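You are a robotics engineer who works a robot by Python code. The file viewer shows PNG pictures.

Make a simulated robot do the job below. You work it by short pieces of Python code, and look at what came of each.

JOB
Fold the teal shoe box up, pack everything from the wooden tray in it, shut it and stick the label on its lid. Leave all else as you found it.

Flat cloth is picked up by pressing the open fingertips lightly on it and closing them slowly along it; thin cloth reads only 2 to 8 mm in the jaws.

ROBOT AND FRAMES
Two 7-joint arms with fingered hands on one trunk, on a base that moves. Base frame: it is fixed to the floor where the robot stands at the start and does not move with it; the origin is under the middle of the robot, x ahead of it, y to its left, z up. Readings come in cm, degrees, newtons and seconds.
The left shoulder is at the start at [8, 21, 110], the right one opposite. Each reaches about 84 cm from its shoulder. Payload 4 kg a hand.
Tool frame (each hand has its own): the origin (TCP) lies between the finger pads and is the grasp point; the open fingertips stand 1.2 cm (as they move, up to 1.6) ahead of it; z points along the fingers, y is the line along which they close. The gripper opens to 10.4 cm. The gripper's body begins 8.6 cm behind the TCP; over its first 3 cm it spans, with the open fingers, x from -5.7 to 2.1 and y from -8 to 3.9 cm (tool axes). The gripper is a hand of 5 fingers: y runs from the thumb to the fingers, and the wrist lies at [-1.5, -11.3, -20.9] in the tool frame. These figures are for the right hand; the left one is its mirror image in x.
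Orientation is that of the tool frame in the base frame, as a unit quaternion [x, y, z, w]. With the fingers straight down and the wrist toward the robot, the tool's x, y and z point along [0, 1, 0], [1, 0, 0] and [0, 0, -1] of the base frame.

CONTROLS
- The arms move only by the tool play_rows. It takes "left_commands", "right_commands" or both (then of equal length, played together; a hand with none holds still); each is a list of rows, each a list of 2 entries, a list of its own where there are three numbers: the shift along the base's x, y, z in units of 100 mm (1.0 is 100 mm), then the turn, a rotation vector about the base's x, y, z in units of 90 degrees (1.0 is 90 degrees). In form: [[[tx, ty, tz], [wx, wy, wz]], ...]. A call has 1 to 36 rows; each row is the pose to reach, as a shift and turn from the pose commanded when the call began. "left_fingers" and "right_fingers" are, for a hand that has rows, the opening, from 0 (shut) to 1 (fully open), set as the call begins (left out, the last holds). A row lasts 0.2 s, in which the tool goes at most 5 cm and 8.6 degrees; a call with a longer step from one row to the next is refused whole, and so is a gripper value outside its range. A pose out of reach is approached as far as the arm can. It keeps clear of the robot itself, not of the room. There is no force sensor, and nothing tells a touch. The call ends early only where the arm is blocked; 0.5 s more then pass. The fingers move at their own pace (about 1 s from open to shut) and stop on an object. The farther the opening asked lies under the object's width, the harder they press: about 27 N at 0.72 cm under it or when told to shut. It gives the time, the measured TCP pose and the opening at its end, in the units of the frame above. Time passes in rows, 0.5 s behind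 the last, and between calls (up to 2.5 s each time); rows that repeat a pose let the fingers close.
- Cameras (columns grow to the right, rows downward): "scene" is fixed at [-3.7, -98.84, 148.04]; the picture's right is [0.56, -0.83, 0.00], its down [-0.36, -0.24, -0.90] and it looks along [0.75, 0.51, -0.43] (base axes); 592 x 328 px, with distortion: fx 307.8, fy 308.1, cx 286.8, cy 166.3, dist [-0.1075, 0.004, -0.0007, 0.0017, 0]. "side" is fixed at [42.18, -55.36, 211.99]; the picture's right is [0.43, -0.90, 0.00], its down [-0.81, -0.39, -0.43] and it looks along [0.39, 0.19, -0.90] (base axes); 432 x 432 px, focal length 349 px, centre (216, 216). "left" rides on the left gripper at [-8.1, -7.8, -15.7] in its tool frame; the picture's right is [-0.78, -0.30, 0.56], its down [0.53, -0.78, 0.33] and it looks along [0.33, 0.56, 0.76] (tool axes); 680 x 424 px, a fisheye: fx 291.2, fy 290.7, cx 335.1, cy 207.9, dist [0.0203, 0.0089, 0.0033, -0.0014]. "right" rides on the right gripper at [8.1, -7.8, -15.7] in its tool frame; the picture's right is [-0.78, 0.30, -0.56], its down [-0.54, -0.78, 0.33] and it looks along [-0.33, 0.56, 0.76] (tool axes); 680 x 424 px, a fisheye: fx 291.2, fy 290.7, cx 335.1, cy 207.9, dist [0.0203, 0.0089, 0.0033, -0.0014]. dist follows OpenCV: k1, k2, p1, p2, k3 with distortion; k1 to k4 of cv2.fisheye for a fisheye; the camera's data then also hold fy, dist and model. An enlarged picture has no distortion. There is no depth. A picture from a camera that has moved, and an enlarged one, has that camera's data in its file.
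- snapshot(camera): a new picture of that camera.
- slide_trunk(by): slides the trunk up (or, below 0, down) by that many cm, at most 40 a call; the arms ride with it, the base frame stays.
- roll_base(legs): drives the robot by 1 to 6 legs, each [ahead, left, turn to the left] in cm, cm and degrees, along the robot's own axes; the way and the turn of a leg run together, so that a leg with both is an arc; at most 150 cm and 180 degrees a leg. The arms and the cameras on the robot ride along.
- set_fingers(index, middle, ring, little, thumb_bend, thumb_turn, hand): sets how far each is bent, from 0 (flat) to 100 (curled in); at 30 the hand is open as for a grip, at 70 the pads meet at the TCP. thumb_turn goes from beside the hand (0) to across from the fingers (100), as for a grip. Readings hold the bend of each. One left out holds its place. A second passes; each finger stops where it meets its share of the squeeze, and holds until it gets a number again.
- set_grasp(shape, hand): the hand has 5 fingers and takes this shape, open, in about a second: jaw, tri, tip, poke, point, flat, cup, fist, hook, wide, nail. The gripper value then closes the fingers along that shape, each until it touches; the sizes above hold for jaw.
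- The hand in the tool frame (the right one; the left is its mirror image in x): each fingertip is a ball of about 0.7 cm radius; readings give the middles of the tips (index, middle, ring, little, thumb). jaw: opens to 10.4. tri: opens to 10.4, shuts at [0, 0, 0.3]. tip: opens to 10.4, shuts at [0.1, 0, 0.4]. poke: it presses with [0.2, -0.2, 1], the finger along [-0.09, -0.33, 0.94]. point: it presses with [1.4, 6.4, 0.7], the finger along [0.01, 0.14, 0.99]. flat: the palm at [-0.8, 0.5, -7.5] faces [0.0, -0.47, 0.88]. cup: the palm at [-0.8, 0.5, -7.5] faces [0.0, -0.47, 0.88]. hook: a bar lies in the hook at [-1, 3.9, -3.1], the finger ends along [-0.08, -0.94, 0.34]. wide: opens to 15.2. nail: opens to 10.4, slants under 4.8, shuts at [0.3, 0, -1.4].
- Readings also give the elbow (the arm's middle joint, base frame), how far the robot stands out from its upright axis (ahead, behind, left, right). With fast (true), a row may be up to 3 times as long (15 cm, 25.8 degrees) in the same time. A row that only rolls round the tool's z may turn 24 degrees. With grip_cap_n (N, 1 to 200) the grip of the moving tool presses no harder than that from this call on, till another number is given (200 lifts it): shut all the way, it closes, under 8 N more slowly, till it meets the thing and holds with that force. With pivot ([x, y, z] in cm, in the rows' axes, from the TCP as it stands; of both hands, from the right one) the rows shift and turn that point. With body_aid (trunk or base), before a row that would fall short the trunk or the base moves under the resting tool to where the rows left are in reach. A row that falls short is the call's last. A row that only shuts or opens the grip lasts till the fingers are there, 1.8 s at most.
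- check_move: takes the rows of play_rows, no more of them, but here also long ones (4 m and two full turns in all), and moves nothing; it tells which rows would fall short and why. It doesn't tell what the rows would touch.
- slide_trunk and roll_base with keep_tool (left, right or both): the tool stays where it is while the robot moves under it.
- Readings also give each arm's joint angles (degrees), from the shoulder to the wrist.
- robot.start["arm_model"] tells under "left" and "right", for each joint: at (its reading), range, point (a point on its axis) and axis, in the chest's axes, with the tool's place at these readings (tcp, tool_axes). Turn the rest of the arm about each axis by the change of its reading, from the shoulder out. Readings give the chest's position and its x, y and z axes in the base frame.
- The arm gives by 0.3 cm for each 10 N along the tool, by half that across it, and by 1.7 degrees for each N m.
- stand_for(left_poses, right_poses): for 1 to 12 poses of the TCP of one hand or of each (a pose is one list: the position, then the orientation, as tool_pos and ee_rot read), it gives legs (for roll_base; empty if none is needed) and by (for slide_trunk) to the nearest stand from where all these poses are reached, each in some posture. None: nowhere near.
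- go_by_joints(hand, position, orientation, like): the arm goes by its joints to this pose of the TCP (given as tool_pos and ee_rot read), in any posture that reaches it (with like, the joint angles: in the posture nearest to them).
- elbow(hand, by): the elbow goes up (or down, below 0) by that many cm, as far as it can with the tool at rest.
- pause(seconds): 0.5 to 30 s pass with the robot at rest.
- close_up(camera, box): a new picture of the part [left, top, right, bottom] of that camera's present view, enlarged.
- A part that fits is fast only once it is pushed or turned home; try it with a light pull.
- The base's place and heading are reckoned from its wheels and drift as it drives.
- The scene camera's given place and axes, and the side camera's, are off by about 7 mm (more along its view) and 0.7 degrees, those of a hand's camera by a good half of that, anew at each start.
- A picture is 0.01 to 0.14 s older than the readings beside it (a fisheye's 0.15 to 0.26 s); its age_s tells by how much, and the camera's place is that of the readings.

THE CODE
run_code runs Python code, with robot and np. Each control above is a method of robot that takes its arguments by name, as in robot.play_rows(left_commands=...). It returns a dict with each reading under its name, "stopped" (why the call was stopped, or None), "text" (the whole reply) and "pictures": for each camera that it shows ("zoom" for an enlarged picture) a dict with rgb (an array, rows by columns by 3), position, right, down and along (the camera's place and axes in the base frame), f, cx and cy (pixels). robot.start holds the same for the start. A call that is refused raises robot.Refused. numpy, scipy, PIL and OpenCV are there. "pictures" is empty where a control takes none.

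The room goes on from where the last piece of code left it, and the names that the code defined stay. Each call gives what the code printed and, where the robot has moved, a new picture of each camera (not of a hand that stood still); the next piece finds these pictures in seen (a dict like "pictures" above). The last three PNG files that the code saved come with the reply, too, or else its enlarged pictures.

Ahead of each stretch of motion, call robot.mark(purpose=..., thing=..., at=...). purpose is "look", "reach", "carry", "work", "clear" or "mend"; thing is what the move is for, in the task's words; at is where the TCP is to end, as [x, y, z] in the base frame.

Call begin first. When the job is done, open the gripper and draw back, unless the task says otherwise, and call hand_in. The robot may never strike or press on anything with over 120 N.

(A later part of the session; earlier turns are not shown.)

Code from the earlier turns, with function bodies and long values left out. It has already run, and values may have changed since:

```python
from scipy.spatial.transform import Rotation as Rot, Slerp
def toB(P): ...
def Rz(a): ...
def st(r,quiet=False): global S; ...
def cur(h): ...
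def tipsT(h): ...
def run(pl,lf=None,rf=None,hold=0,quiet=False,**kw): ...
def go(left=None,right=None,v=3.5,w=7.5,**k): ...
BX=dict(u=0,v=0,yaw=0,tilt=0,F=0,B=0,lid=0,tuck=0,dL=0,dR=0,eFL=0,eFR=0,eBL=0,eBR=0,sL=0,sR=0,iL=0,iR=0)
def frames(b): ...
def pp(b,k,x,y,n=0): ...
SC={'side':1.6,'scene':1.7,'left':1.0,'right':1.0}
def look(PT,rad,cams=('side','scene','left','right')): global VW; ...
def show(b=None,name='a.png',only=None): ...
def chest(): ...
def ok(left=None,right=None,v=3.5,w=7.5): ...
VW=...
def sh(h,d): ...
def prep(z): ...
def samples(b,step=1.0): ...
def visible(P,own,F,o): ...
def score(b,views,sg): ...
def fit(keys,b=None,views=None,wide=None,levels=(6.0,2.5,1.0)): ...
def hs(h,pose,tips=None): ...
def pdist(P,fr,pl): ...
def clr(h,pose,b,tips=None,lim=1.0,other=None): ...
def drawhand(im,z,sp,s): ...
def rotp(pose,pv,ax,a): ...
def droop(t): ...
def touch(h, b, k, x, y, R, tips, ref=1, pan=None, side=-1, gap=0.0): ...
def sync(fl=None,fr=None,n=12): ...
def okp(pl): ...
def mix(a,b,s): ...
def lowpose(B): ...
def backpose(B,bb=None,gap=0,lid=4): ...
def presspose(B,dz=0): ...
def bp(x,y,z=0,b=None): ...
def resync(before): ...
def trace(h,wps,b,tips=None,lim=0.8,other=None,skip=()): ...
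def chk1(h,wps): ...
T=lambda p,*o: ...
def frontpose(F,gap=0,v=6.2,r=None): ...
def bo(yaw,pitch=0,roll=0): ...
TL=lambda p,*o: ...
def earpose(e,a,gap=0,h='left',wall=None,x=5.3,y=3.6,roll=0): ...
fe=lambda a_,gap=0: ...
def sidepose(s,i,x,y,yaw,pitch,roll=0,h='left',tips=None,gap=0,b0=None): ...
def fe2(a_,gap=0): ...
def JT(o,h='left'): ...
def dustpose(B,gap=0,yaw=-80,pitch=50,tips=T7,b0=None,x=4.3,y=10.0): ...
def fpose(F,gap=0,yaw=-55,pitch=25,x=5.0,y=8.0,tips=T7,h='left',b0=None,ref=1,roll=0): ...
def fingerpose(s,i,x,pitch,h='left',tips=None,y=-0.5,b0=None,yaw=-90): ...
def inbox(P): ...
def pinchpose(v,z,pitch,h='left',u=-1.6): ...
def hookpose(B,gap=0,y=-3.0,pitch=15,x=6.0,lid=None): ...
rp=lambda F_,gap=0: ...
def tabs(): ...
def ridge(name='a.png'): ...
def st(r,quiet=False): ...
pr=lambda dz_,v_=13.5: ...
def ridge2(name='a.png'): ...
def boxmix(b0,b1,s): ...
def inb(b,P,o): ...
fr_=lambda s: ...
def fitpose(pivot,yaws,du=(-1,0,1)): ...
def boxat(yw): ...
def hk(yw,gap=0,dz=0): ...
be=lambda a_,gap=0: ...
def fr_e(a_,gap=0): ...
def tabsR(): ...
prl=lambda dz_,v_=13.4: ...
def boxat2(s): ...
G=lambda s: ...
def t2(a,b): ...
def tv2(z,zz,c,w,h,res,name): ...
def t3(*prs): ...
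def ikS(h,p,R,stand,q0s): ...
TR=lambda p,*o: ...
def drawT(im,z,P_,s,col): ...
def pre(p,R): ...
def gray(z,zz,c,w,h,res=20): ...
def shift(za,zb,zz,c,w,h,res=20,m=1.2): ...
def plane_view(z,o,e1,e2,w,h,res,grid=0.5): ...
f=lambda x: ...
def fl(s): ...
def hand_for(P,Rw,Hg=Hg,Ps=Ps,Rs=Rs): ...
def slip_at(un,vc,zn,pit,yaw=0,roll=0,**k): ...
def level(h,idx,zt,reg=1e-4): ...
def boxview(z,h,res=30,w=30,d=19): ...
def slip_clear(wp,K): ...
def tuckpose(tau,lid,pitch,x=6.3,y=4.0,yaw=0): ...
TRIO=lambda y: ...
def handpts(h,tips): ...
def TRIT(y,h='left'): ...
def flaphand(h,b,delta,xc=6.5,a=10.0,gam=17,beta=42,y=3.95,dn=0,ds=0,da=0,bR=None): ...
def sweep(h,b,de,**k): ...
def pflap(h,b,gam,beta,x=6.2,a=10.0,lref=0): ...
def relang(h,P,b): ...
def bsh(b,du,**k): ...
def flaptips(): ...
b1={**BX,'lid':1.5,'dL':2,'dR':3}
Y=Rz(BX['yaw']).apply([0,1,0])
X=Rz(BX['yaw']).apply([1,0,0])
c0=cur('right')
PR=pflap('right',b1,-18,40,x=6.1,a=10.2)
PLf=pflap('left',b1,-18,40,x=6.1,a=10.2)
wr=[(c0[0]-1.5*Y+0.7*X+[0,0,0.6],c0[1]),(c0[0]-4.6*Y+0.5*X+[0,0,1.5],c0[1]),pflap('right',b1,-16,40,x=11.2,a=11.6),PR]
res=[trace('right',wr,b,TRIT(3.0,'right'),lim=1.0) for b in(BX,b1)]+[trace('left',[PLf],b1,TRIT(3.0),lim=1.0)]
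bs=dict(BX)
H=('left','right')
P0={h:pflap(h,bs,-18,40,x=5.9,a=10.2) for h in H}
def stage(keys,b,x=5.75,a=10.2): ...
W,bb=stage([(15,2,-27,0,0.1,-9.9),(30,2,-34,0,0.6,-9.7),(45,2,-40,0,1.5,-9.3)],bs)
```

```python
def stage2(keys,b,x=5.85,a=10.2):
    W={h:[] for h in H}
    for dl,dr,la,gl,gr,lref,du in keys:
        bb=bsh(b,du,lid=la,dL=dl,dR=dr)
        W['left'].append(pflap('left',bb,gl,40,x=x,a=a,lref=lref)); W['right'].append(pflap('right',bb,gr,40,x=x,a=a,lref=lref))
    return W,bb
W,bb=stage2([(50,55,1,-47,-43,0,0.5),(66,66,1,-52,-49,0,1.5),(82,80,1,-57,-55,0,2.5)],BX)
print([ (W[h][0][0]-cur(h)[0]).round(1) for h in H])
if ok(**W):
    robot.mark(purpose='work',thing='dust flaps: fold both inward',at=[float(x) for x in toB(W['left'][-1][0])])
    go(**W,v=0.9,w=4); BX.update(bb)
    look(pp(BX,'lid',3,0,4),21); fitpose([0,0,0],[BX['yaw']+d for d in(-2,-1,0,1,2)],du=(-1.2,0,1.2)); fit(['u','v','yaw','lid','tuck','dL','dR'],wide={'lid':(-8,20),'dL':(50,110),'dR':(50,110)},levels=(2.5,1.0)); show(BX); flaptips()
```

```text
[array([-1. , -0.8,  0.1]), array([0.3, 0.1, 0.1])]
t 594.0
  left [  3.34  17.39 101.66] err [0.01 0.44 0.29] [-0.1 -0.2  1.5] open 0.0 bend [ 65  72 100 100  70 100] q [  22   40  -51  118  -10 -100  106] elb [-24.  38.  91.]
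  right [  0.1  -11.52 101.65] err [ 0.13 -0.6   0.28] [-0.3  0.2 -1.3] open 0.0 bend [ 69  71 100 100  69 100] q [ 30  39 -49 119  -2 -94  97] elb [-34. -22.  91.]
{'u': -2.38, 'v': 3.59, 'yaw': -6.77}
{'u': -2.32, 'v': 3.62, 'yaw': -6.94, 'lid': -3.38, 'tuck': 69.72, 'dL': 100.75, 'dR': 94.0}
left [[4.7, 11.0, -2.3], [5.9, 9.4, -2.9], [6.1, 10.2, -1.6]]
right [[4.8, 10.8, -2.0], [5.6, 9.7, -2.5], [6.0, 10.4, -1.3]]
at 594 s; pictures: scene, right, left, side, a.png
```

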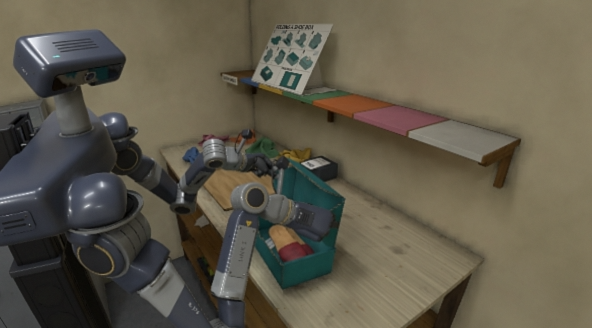

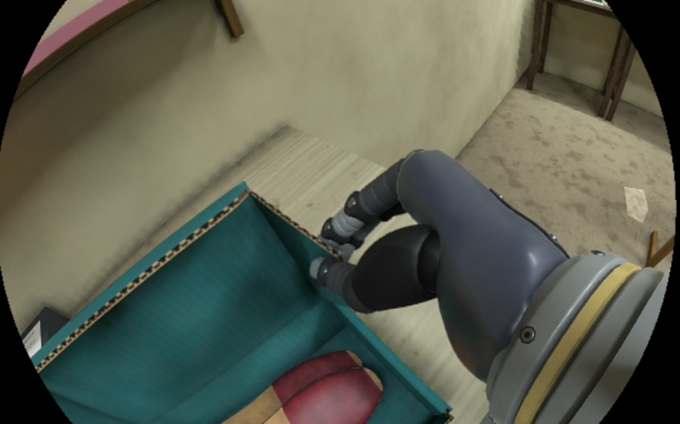

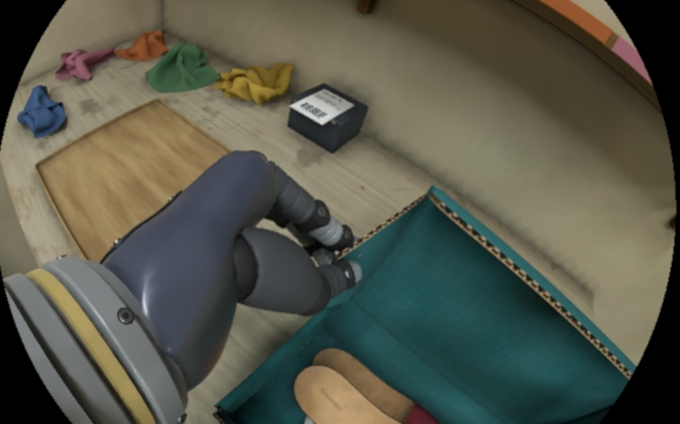

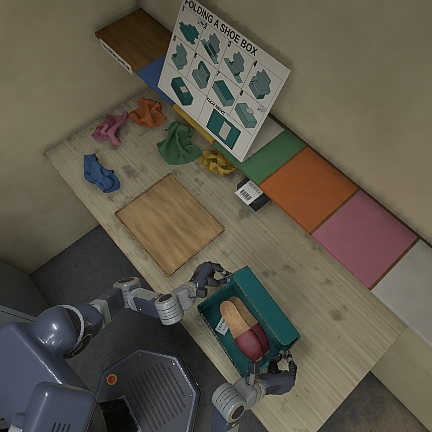

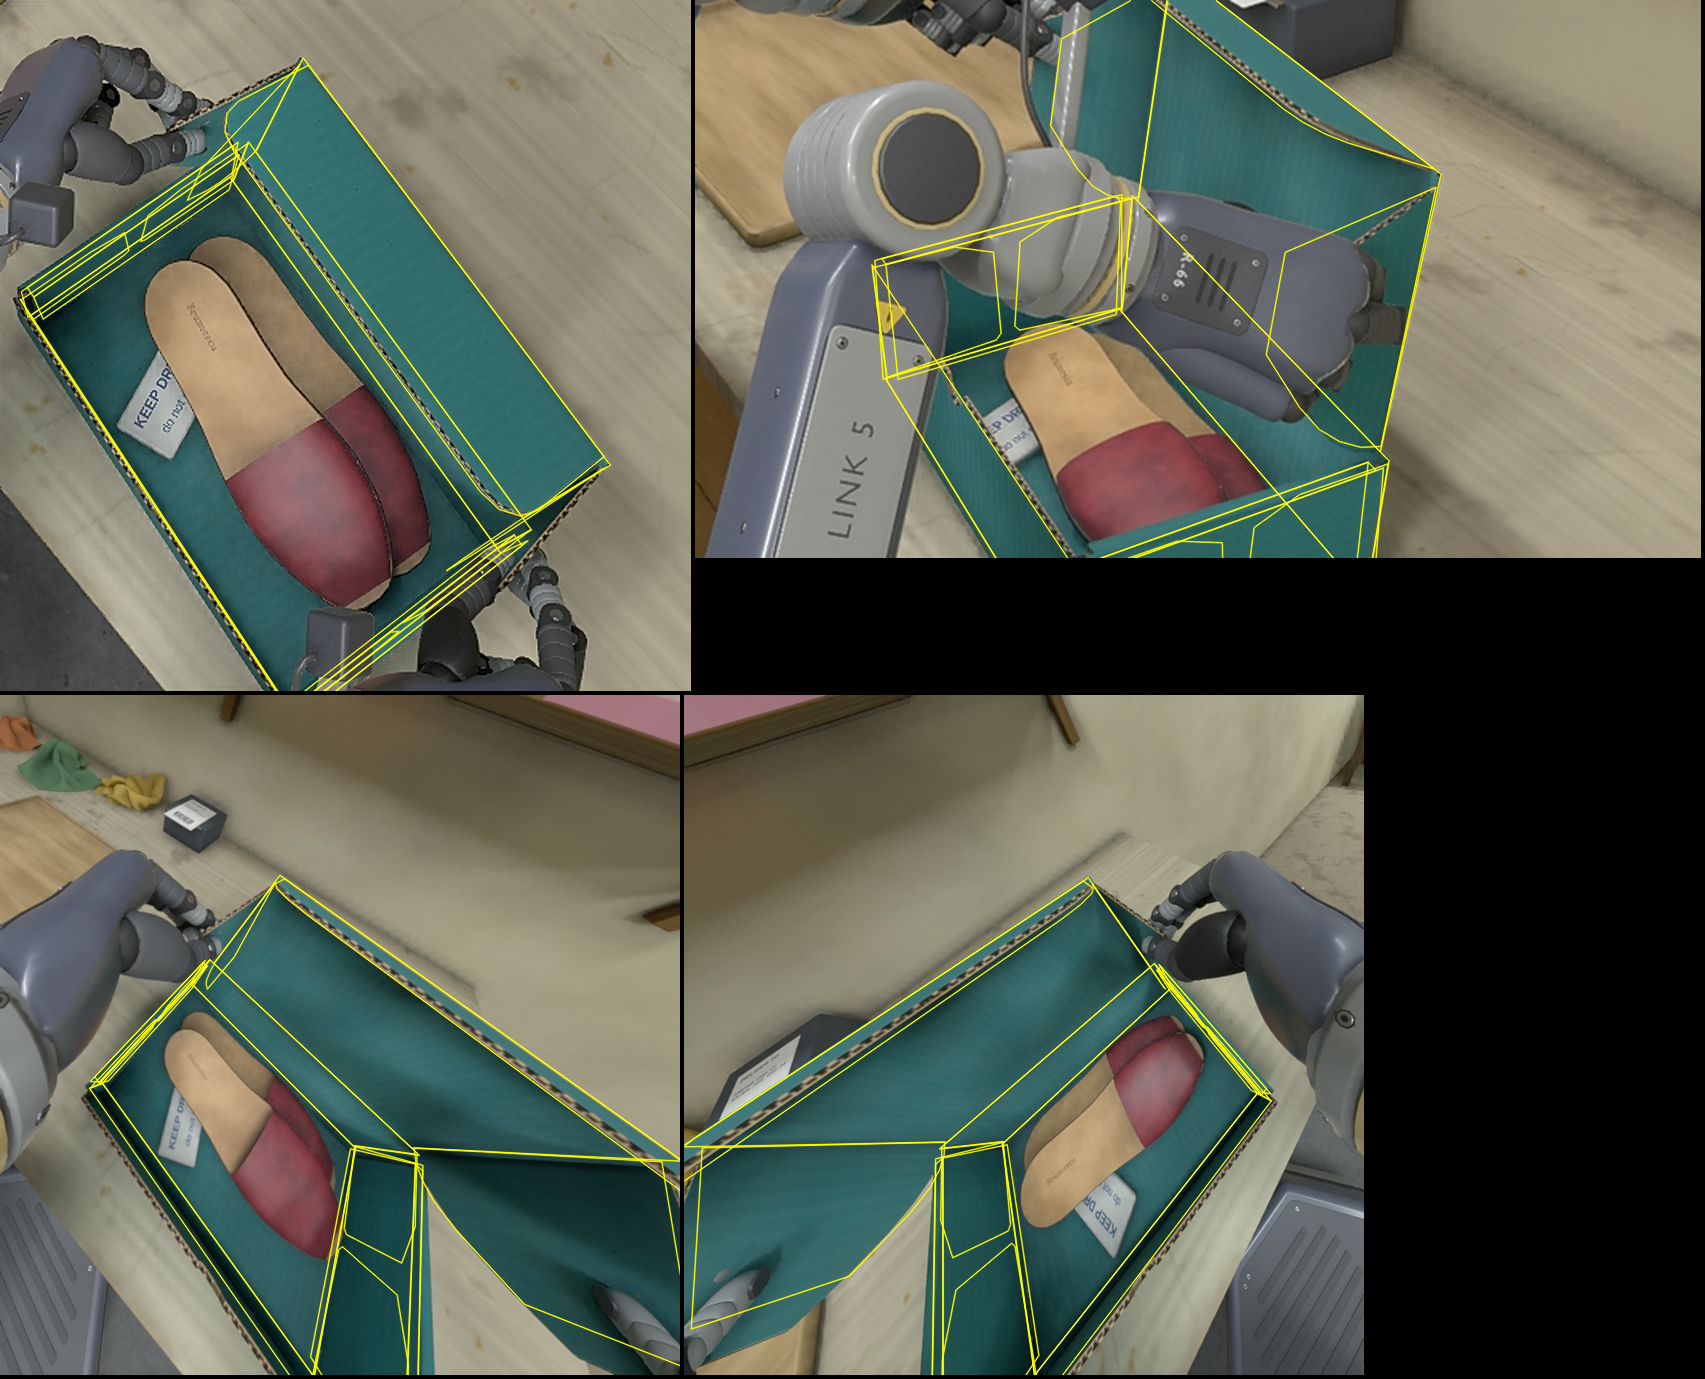

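```python
def flapang(setit=True):
    o,A,Y,n=frames(BX)['lid'][0]; out={}
    for h,sg in(('left',1),('right',-1)):
        T_=tipsT(h); P=(T_[[0,1]].mean(0)+T_[4])/2-o; s=sg*(P@Y)-12.97; nn=P@n; de=np.degrees(np.arctan2(nn,s)); out[h]=(round(de,1),round(np.hypot(s,nn),2),round(P@A,2))
        if setit: BX['d'+h[0].upper()]=de
    print(out); return out
flapang()
W,bb=stage2([(91,90,-1,-60,-59,0,0.8),(100,100,1,-63,-63,0,1.7)],BX,x=5.8)
if ok(**W):
    go(**W,v=0.8,w=4); BX.update(bb)
    look(pp(BX,'lid',3,0,4),21); fitpose([0,0,0],[BX['yaw']+d for d in(-1,0,1)],du=(-1,0,1)); flapang(); fit(['u','v','yaw','B','lid','tuck'],wide={'lid':(-8,12)},levels=(2.5,1.0)); flapang(); show(BX)
```

```text
{'left': (np.float64(80.4), np.float64(6.08), np.float64(10.19)), 'right': (np.float64(76.4), np.float64(5.85), np.float64(10.31))}
t 595.2
  left [  4.21  15.75 101.61] err [0.07 0.75 0.24] [ 0.4 -0.6  2.6] open 0.0 bend [ 64  71 100 100  70 100] q [  14   44  -52  112  -17 -106  113] elb [-22.  35.  93.]
  right [  1.    -9.79 101.7 ] err [-0.21 -0.8   0.33] [-0.6  0.  -2.1] open 0.0 bend [ 69  71 100 100  69 100] q [  20   42  -50  114  -12 -102  108] elb [-31. -20.  92.]
{'u': -1.39, 'v': 3.59, 'yaw': -7.56}
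{'left': (np.float64(95.3), np.float64(5.1), np.float64(10.68)), 'right': (np.float64(93.9), np.float64(4.93), np.float64(10.65))}
{'u': -1.46, 'v': 3.62, 'yaw': -7.34, 'B': 85.25, 'lid': -4.0, 'tuck': 68.22}
{'left': (np.float64(95.0), np.float64(5.89), np.float64(10.22)), 'right': (np.float64(93.0), np.float64(5.81), np.float64(10.18))}
at 595 s; pictures: scene, right, left, side, a.png
```

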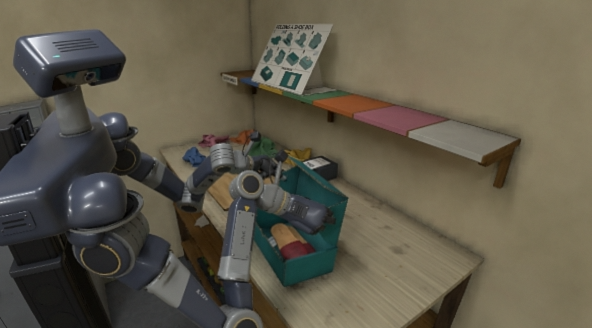

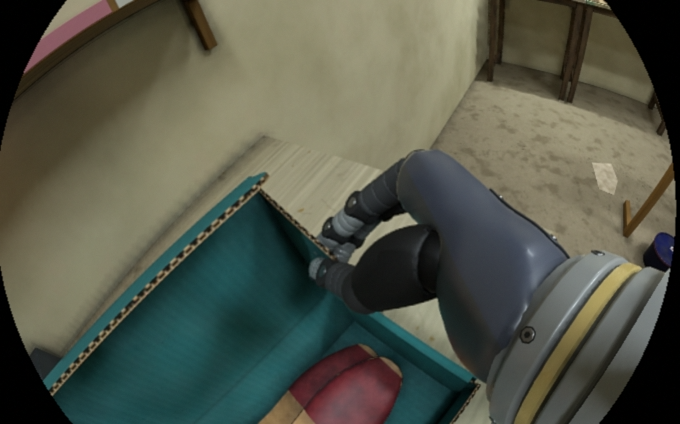

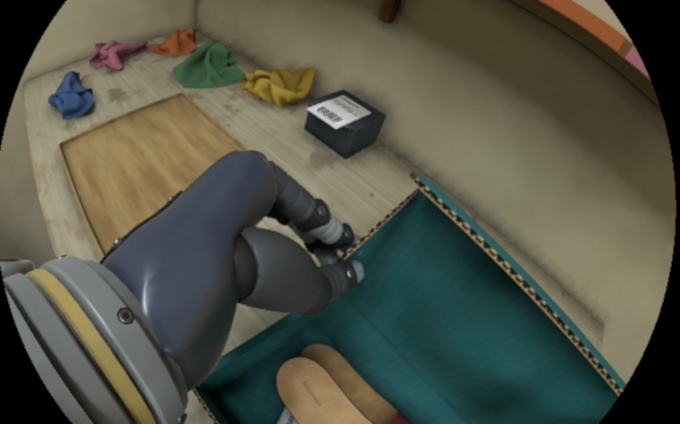

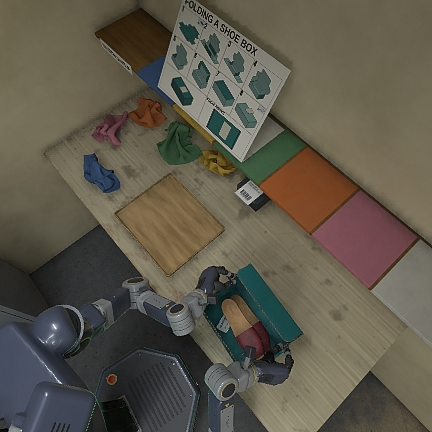

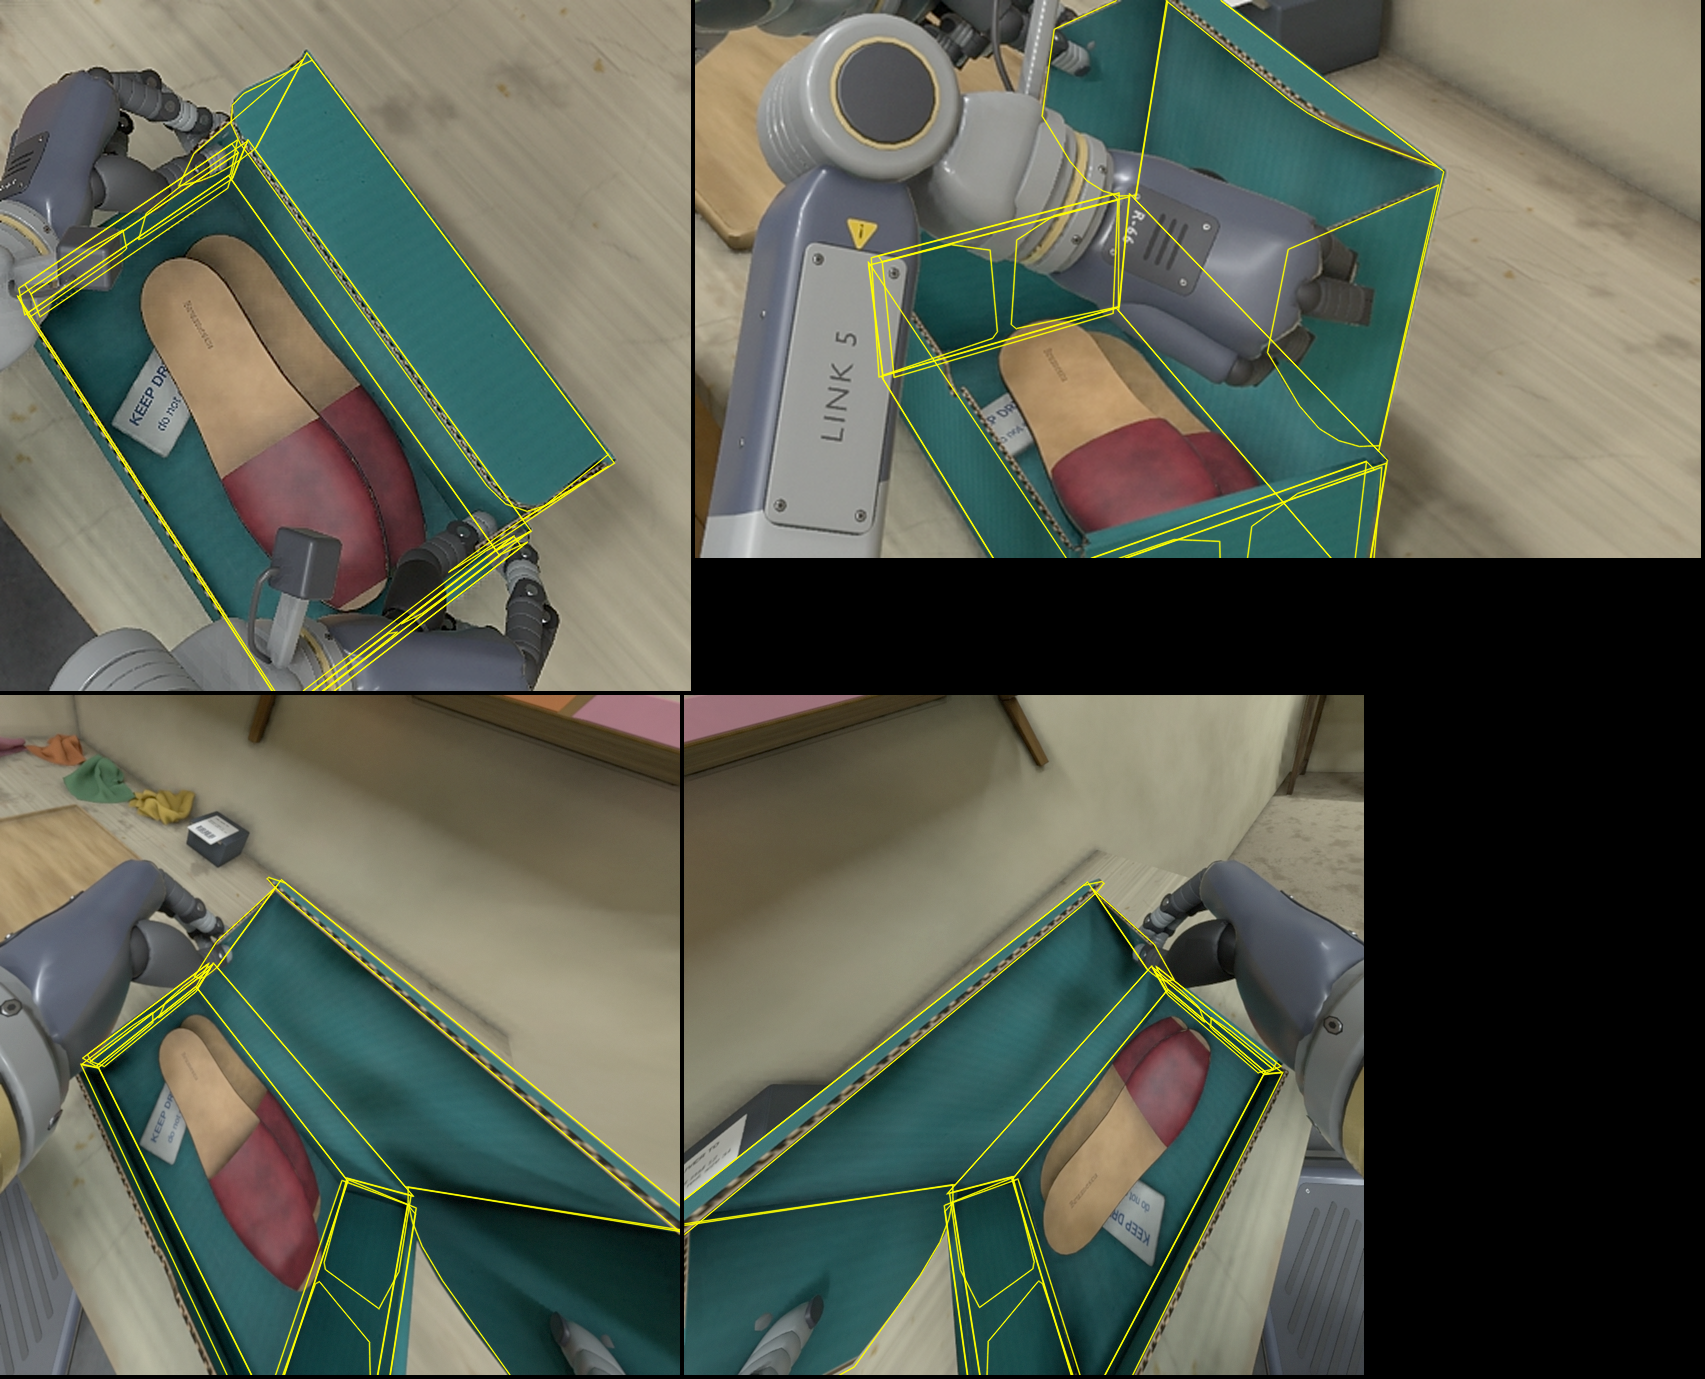

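```python
W,bb=stage2([(101.5,101,8,-63,-63,2,0.2),(101.5,101,20,-62,-62,5,0.7),(101.5,101,32,-61,-61,9,1.2)],BX,x=5.8)
for h in H:
    o='right' if h=='left' else 'left'; print(clr(h,W[h][-1],bb,TRIT(0.85,h),1.5,hs(o,W[o][-1],TRIT(0.85,o))),(W[h][0][0]-cur(h)[0]).round(1))
if ok(**W):
    robot.mark(purpose='work',thing='lid: bring it forward with the dust flaps inside',at=[float(x) for x in toB(W['left'][-1][0])])
    go(**W,v=0.9,w=4); BX.update(bb)
    look(pp(BX,'lid',3,0,4),20); flapang(); fitpose([0,0,0],[BX['yaw']+d for d in(-1,0,1)],du=(-1.5,0,1.5)); fit(['u','v','yaw','B','lid','tuck'],wide={'lid':(10,45),'B':(84,93)},levels=(2.5,1.0)); flapang(); show(BX)
```

```text
dL:indT -0.6o [-1.8  0.2 -0.7]
dR:indT -0.6o [-1.9  0.4 -0.7]
t 597.6
  left [-0.2  16.19 97.76] err [-0.08  0.7   0.52] [ 0.3 -1.1  2.4] open 0.0 bend [ 62  72 100 100  70  99] q [ 30  24 -71 121 -36 -90 117] elb [-32.  38.  87.]
  right [-3.25 -9.01 98.17] err [-0.06 -0.76  0.93] [-0.5 -1.5 -2.3] open 0.01 bend [ 64  71 100 100  69 100] q [ 36  19 -68 123 -33 -82 109] elb [-42. -17.  86.]
{'left': (np.float64(96.6), np.float64(5.33), np.float64(10.96)), 'right': (np.float64(93.6), np.float64(5.06), np.float64(11.1))}
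{'u': -0.93, 'v': 3.62, 'yaw': -6.51}
{'u': -0.84, 'v': 3.58, 'yaw': -7.34, 'B': 86.0, 'lid': 22.0, 'tuck': 68.72}
{'left': (np.float64(95.8), np.float64(6.36), np.float64(9.74)), 'right': (np.float64(92.7), np.float64(6.13), np.float64(9.92))}
at 598 s; pictures: scene, right, left, side, a.png
```

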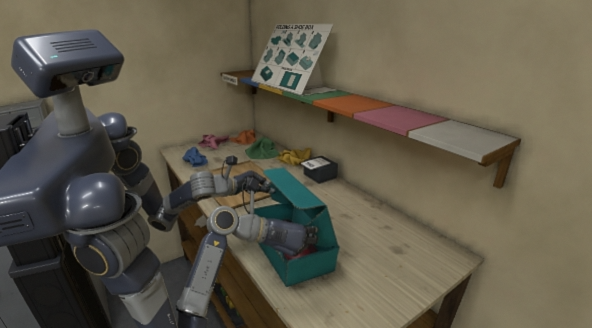

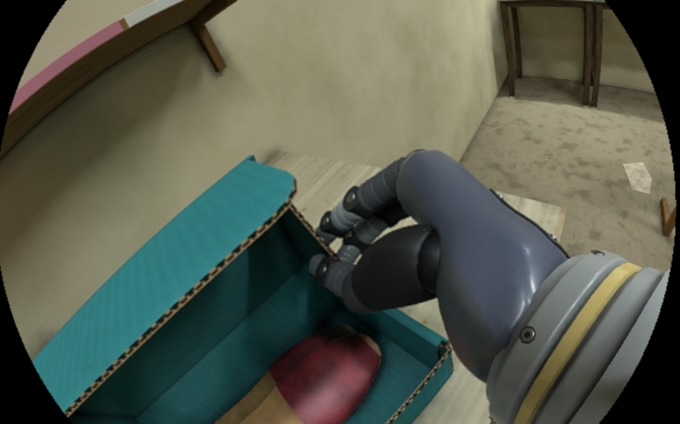

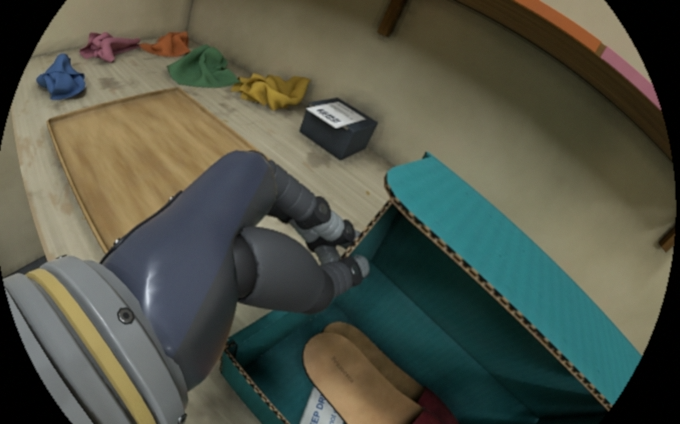

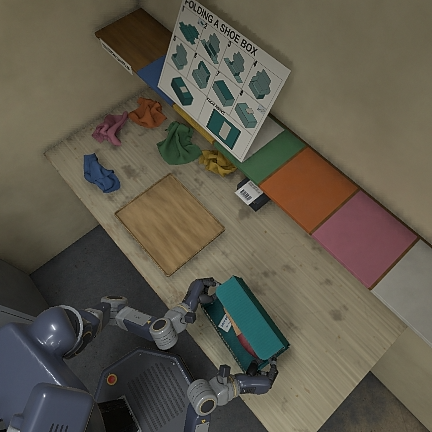

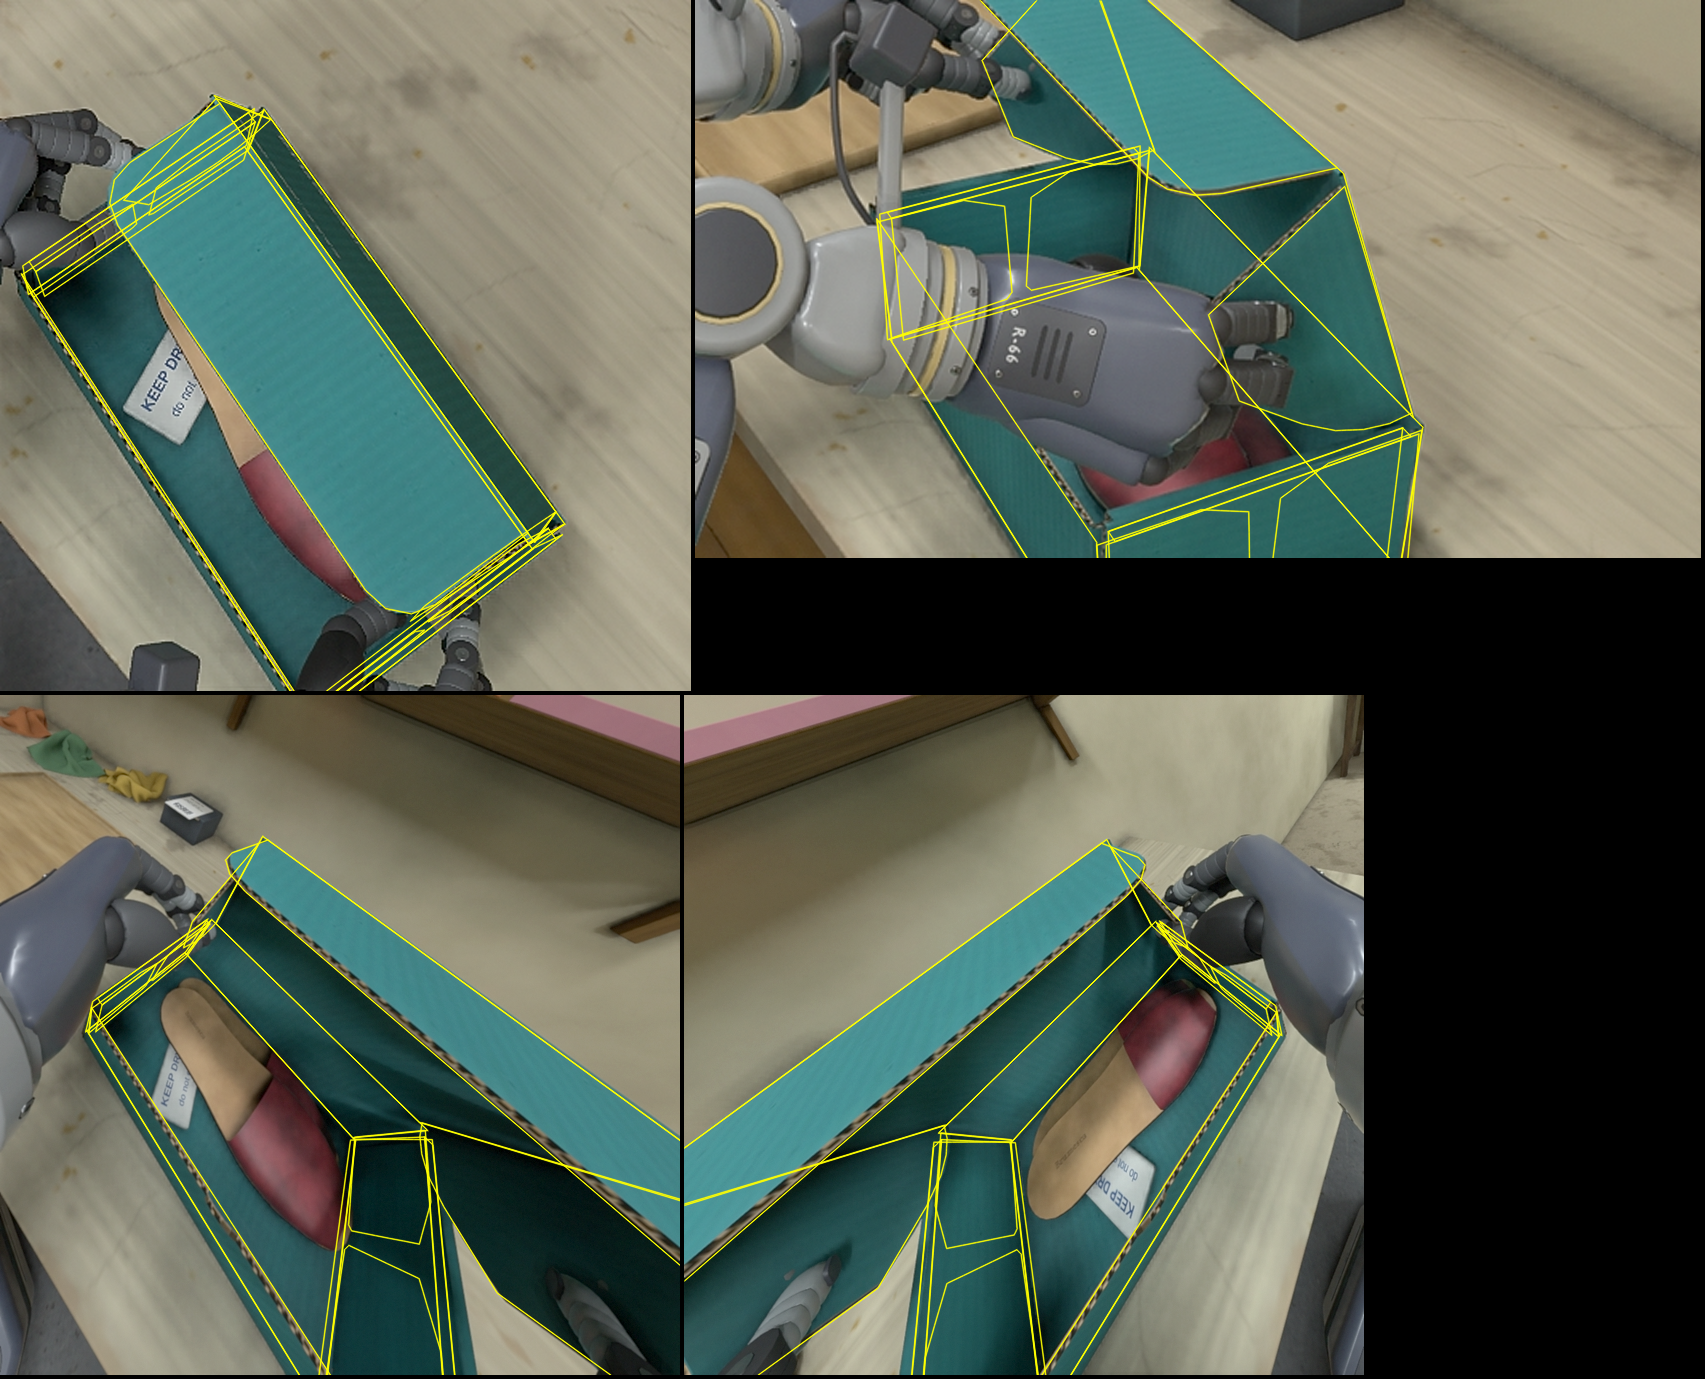

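```python
import inspect
look(np.array([BX['u'],BX['v'],90]),19)
print(SC, {c:z['rgb'].shape for c,z in VW.items()})
show(None,'a.png'); show(BX,'b.png')
```

```text
{'side': 1.6, 'scene': 1.7, 'left': 1.0, 'right': 1.0} {'side': (432, 432, 3), 'scene': (328, 592, 3), 'left': (680, 680, 3), 'right': (680, 680, 3)}
at 598 s; pictures: a.png, b.png
```

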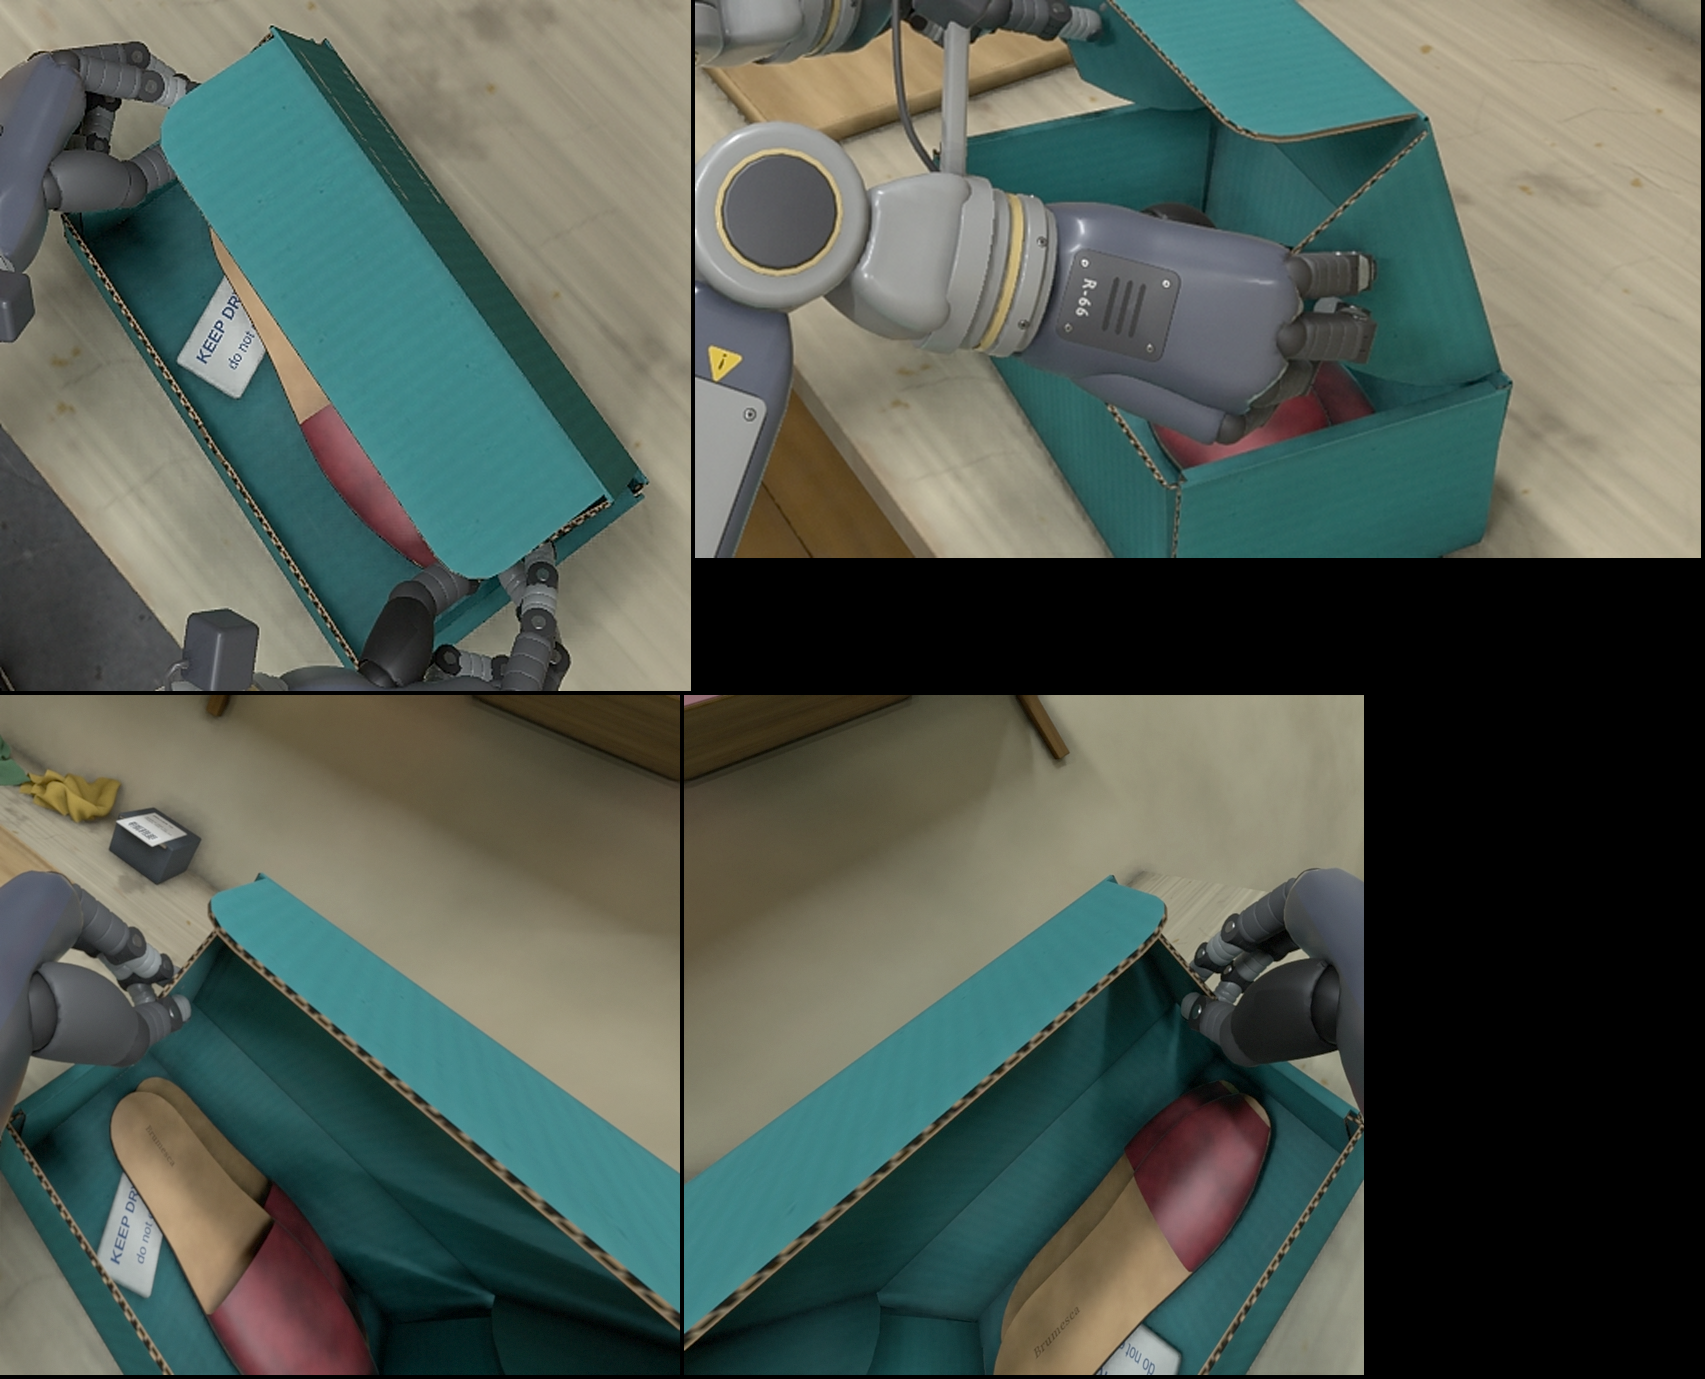

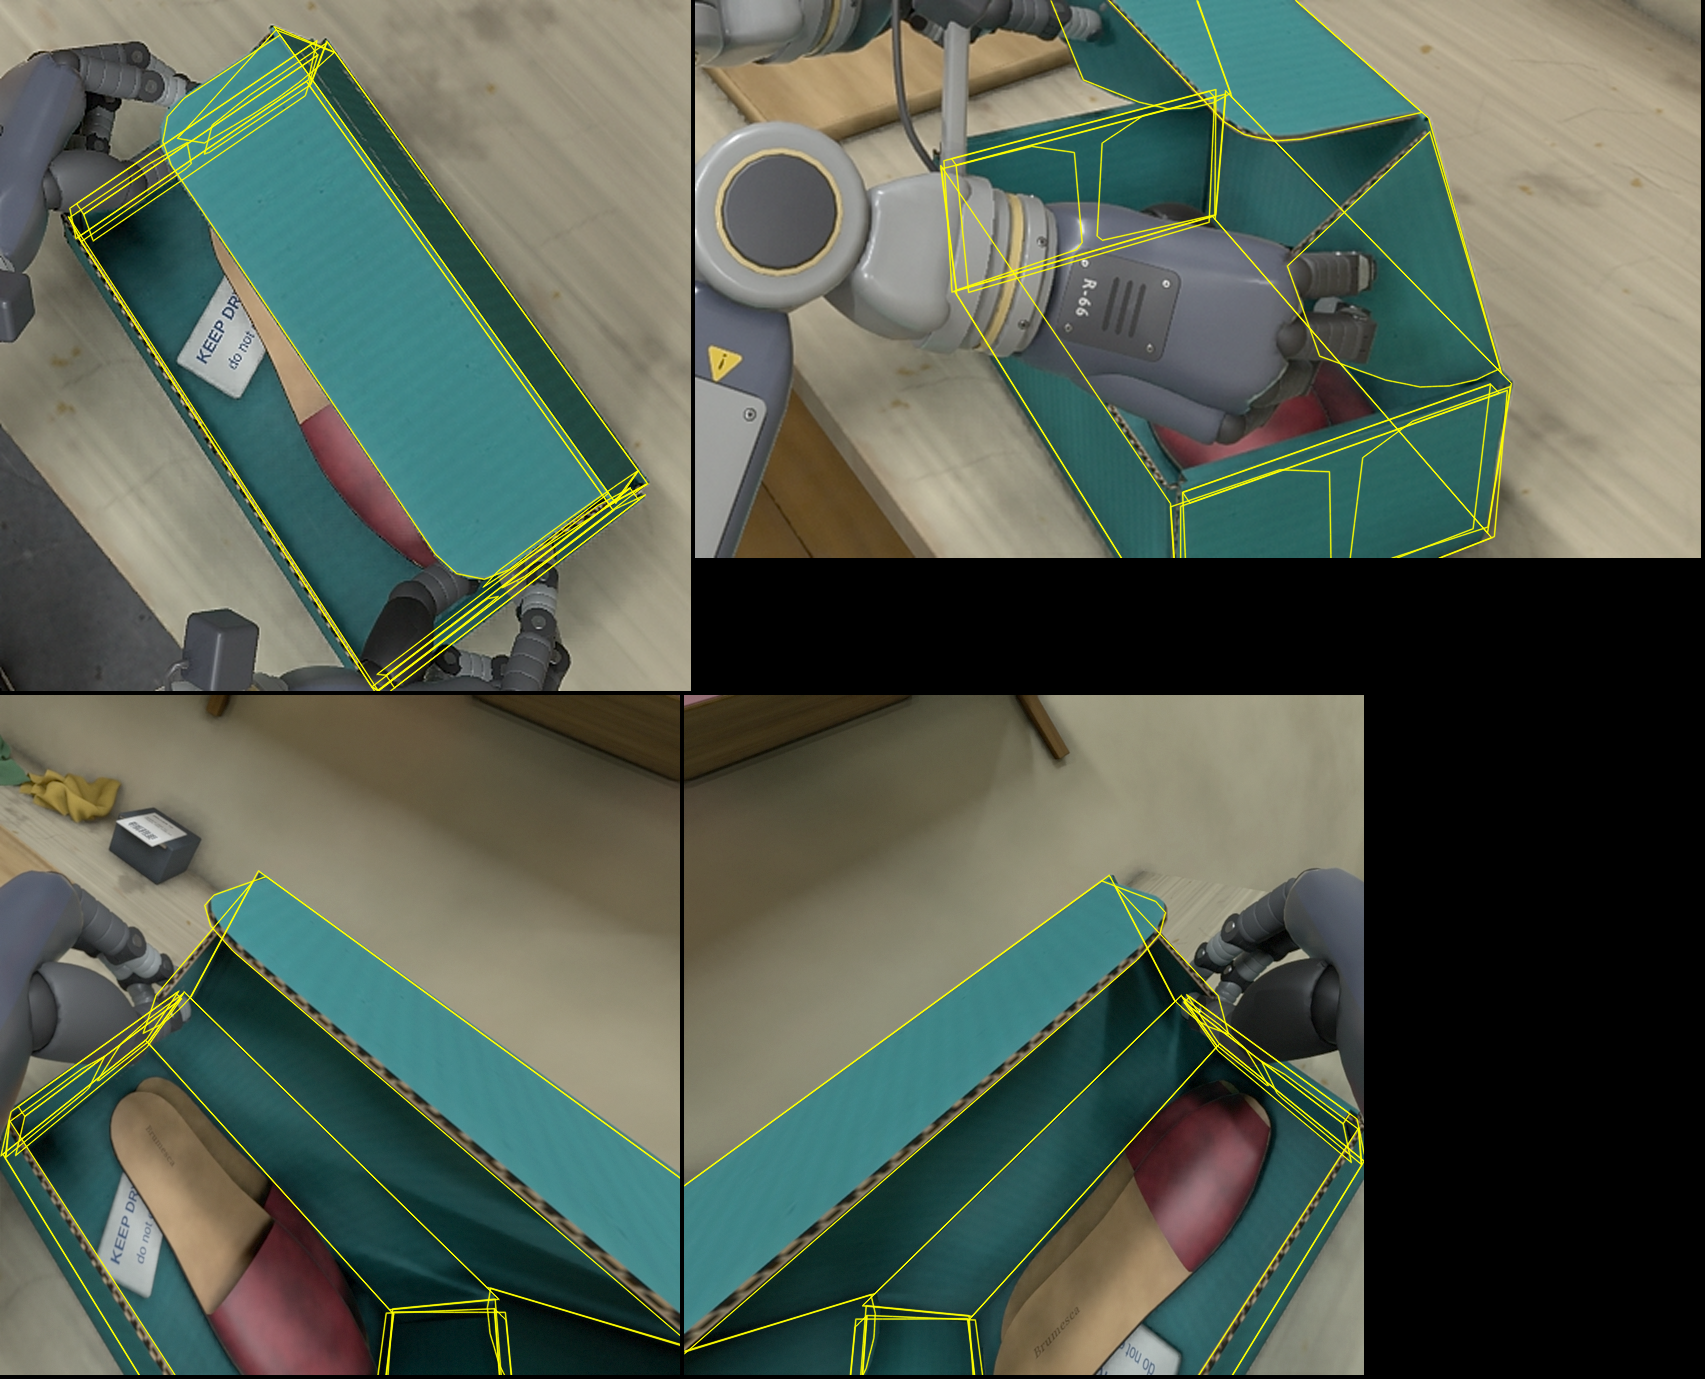

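```python
_frames0=frames
def frames(b):
    F=_frames0({**b,'tilt':0})
    tb=b.get('tb',0)
    if not tb: return F
    o,X,Y,Z=F['base'][0]; pv=o+15.8*X; R_=Rot.from_rotvec(np.radians(tb)*Y)  # front goes up
    out={}
    for k,(fr,pl) in F.items(): out[k]=((pv+R_.apply(fr[0]-pv),R_.apply(fr[1]),R_.apply(fr[2]),R_.apply(fr[3])),pl)
    return out
print(pp({**BX,'tb':5},'F',0,0),pp(BX,'F',0,0))
from scipy.optimize import minimize
views=list(VW.values())
res=[]
for tb in np.arange(0,9,1.0):
    b={**BX,'tb':tb}; b['lid']=BX['lid']+tb; 
    # keep the hinge where it was
    d=pp(BX,'lid',0,0)-pp(b,'lid',0,0); b['u']+=d[0]; b['v']+=d[1]
    import io,contextlib
    with contextlib.redirect_stdout(io.StringIO()):
        fit(['u','v','yaw','lid','tuck','B'],b=b,levels=(2.5,1.0))
    s=score(b,views,1.0); res.append((s,b)); print(tb,round(s,1),{k:round(b[k],2) for k in('u','v','yaw','lid','tuck','B')})
b=max(res,key=lambda x:x[0])[1]; show(b,'b.png')
```

```text
[-8.62  4.58 83.5 ] [-8.68  4.59 82.12]
0.0 477.3 {'u': -0.84, 'v': 3.62, 'yaw': -7.34, 'lid': 22.0, 'tuck': 68.47, 'B': 86.0}
1.0 477.7 {'u': -0.99, 'v': 3.64, 'yaw': -7.26, 'lid': 23.0, 'tuck': 68.47, 'B': 86.0}
2.0 483.8 {'u': -1.2, 'v': 3.66, 'yaw': -7.17, 'lid': 24.0, 'tuck': 68.1, 'B': 86.0}
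3.0 476.1 {'u': -1.31, 'v': 3.66, 'yaw': -7.17, 'lid': 25.0, 'tuck': 68.1, 'B': 86.0}
4.0 471.8 {'u': -1.46, 'v': 3.65, 'yaw': -7.17, 'lid': 26.0, 'tuck': 68.1, 'B': 86.0}
5.0 463.0 {'u': -1.57, 'v': 3.64, 'yaw': -7.17, 'lid': 27.0, 'tuck': 68.1, 'B': 86.0}
6.0 452.6 {'u': -1.67, 'v': 3.72, 'yaw': -7.21, 'lid': 28.0, 'tuck': 68.1, 'B': 86.0}
7.0 433.4 {'u': -1.8, 'v': 3.74, 'yaw': -7.17, 'lid': 29.0, 'tuck': 68.1, 'B': 86.0}
8.0 406.6 {'u': -1.92, 'v': 3.73, 'yaw': -7.3, 'lid': 30.0, 'tuck': 67.85, 'B': 86.0}
at 598 s; pictures: b.png
```

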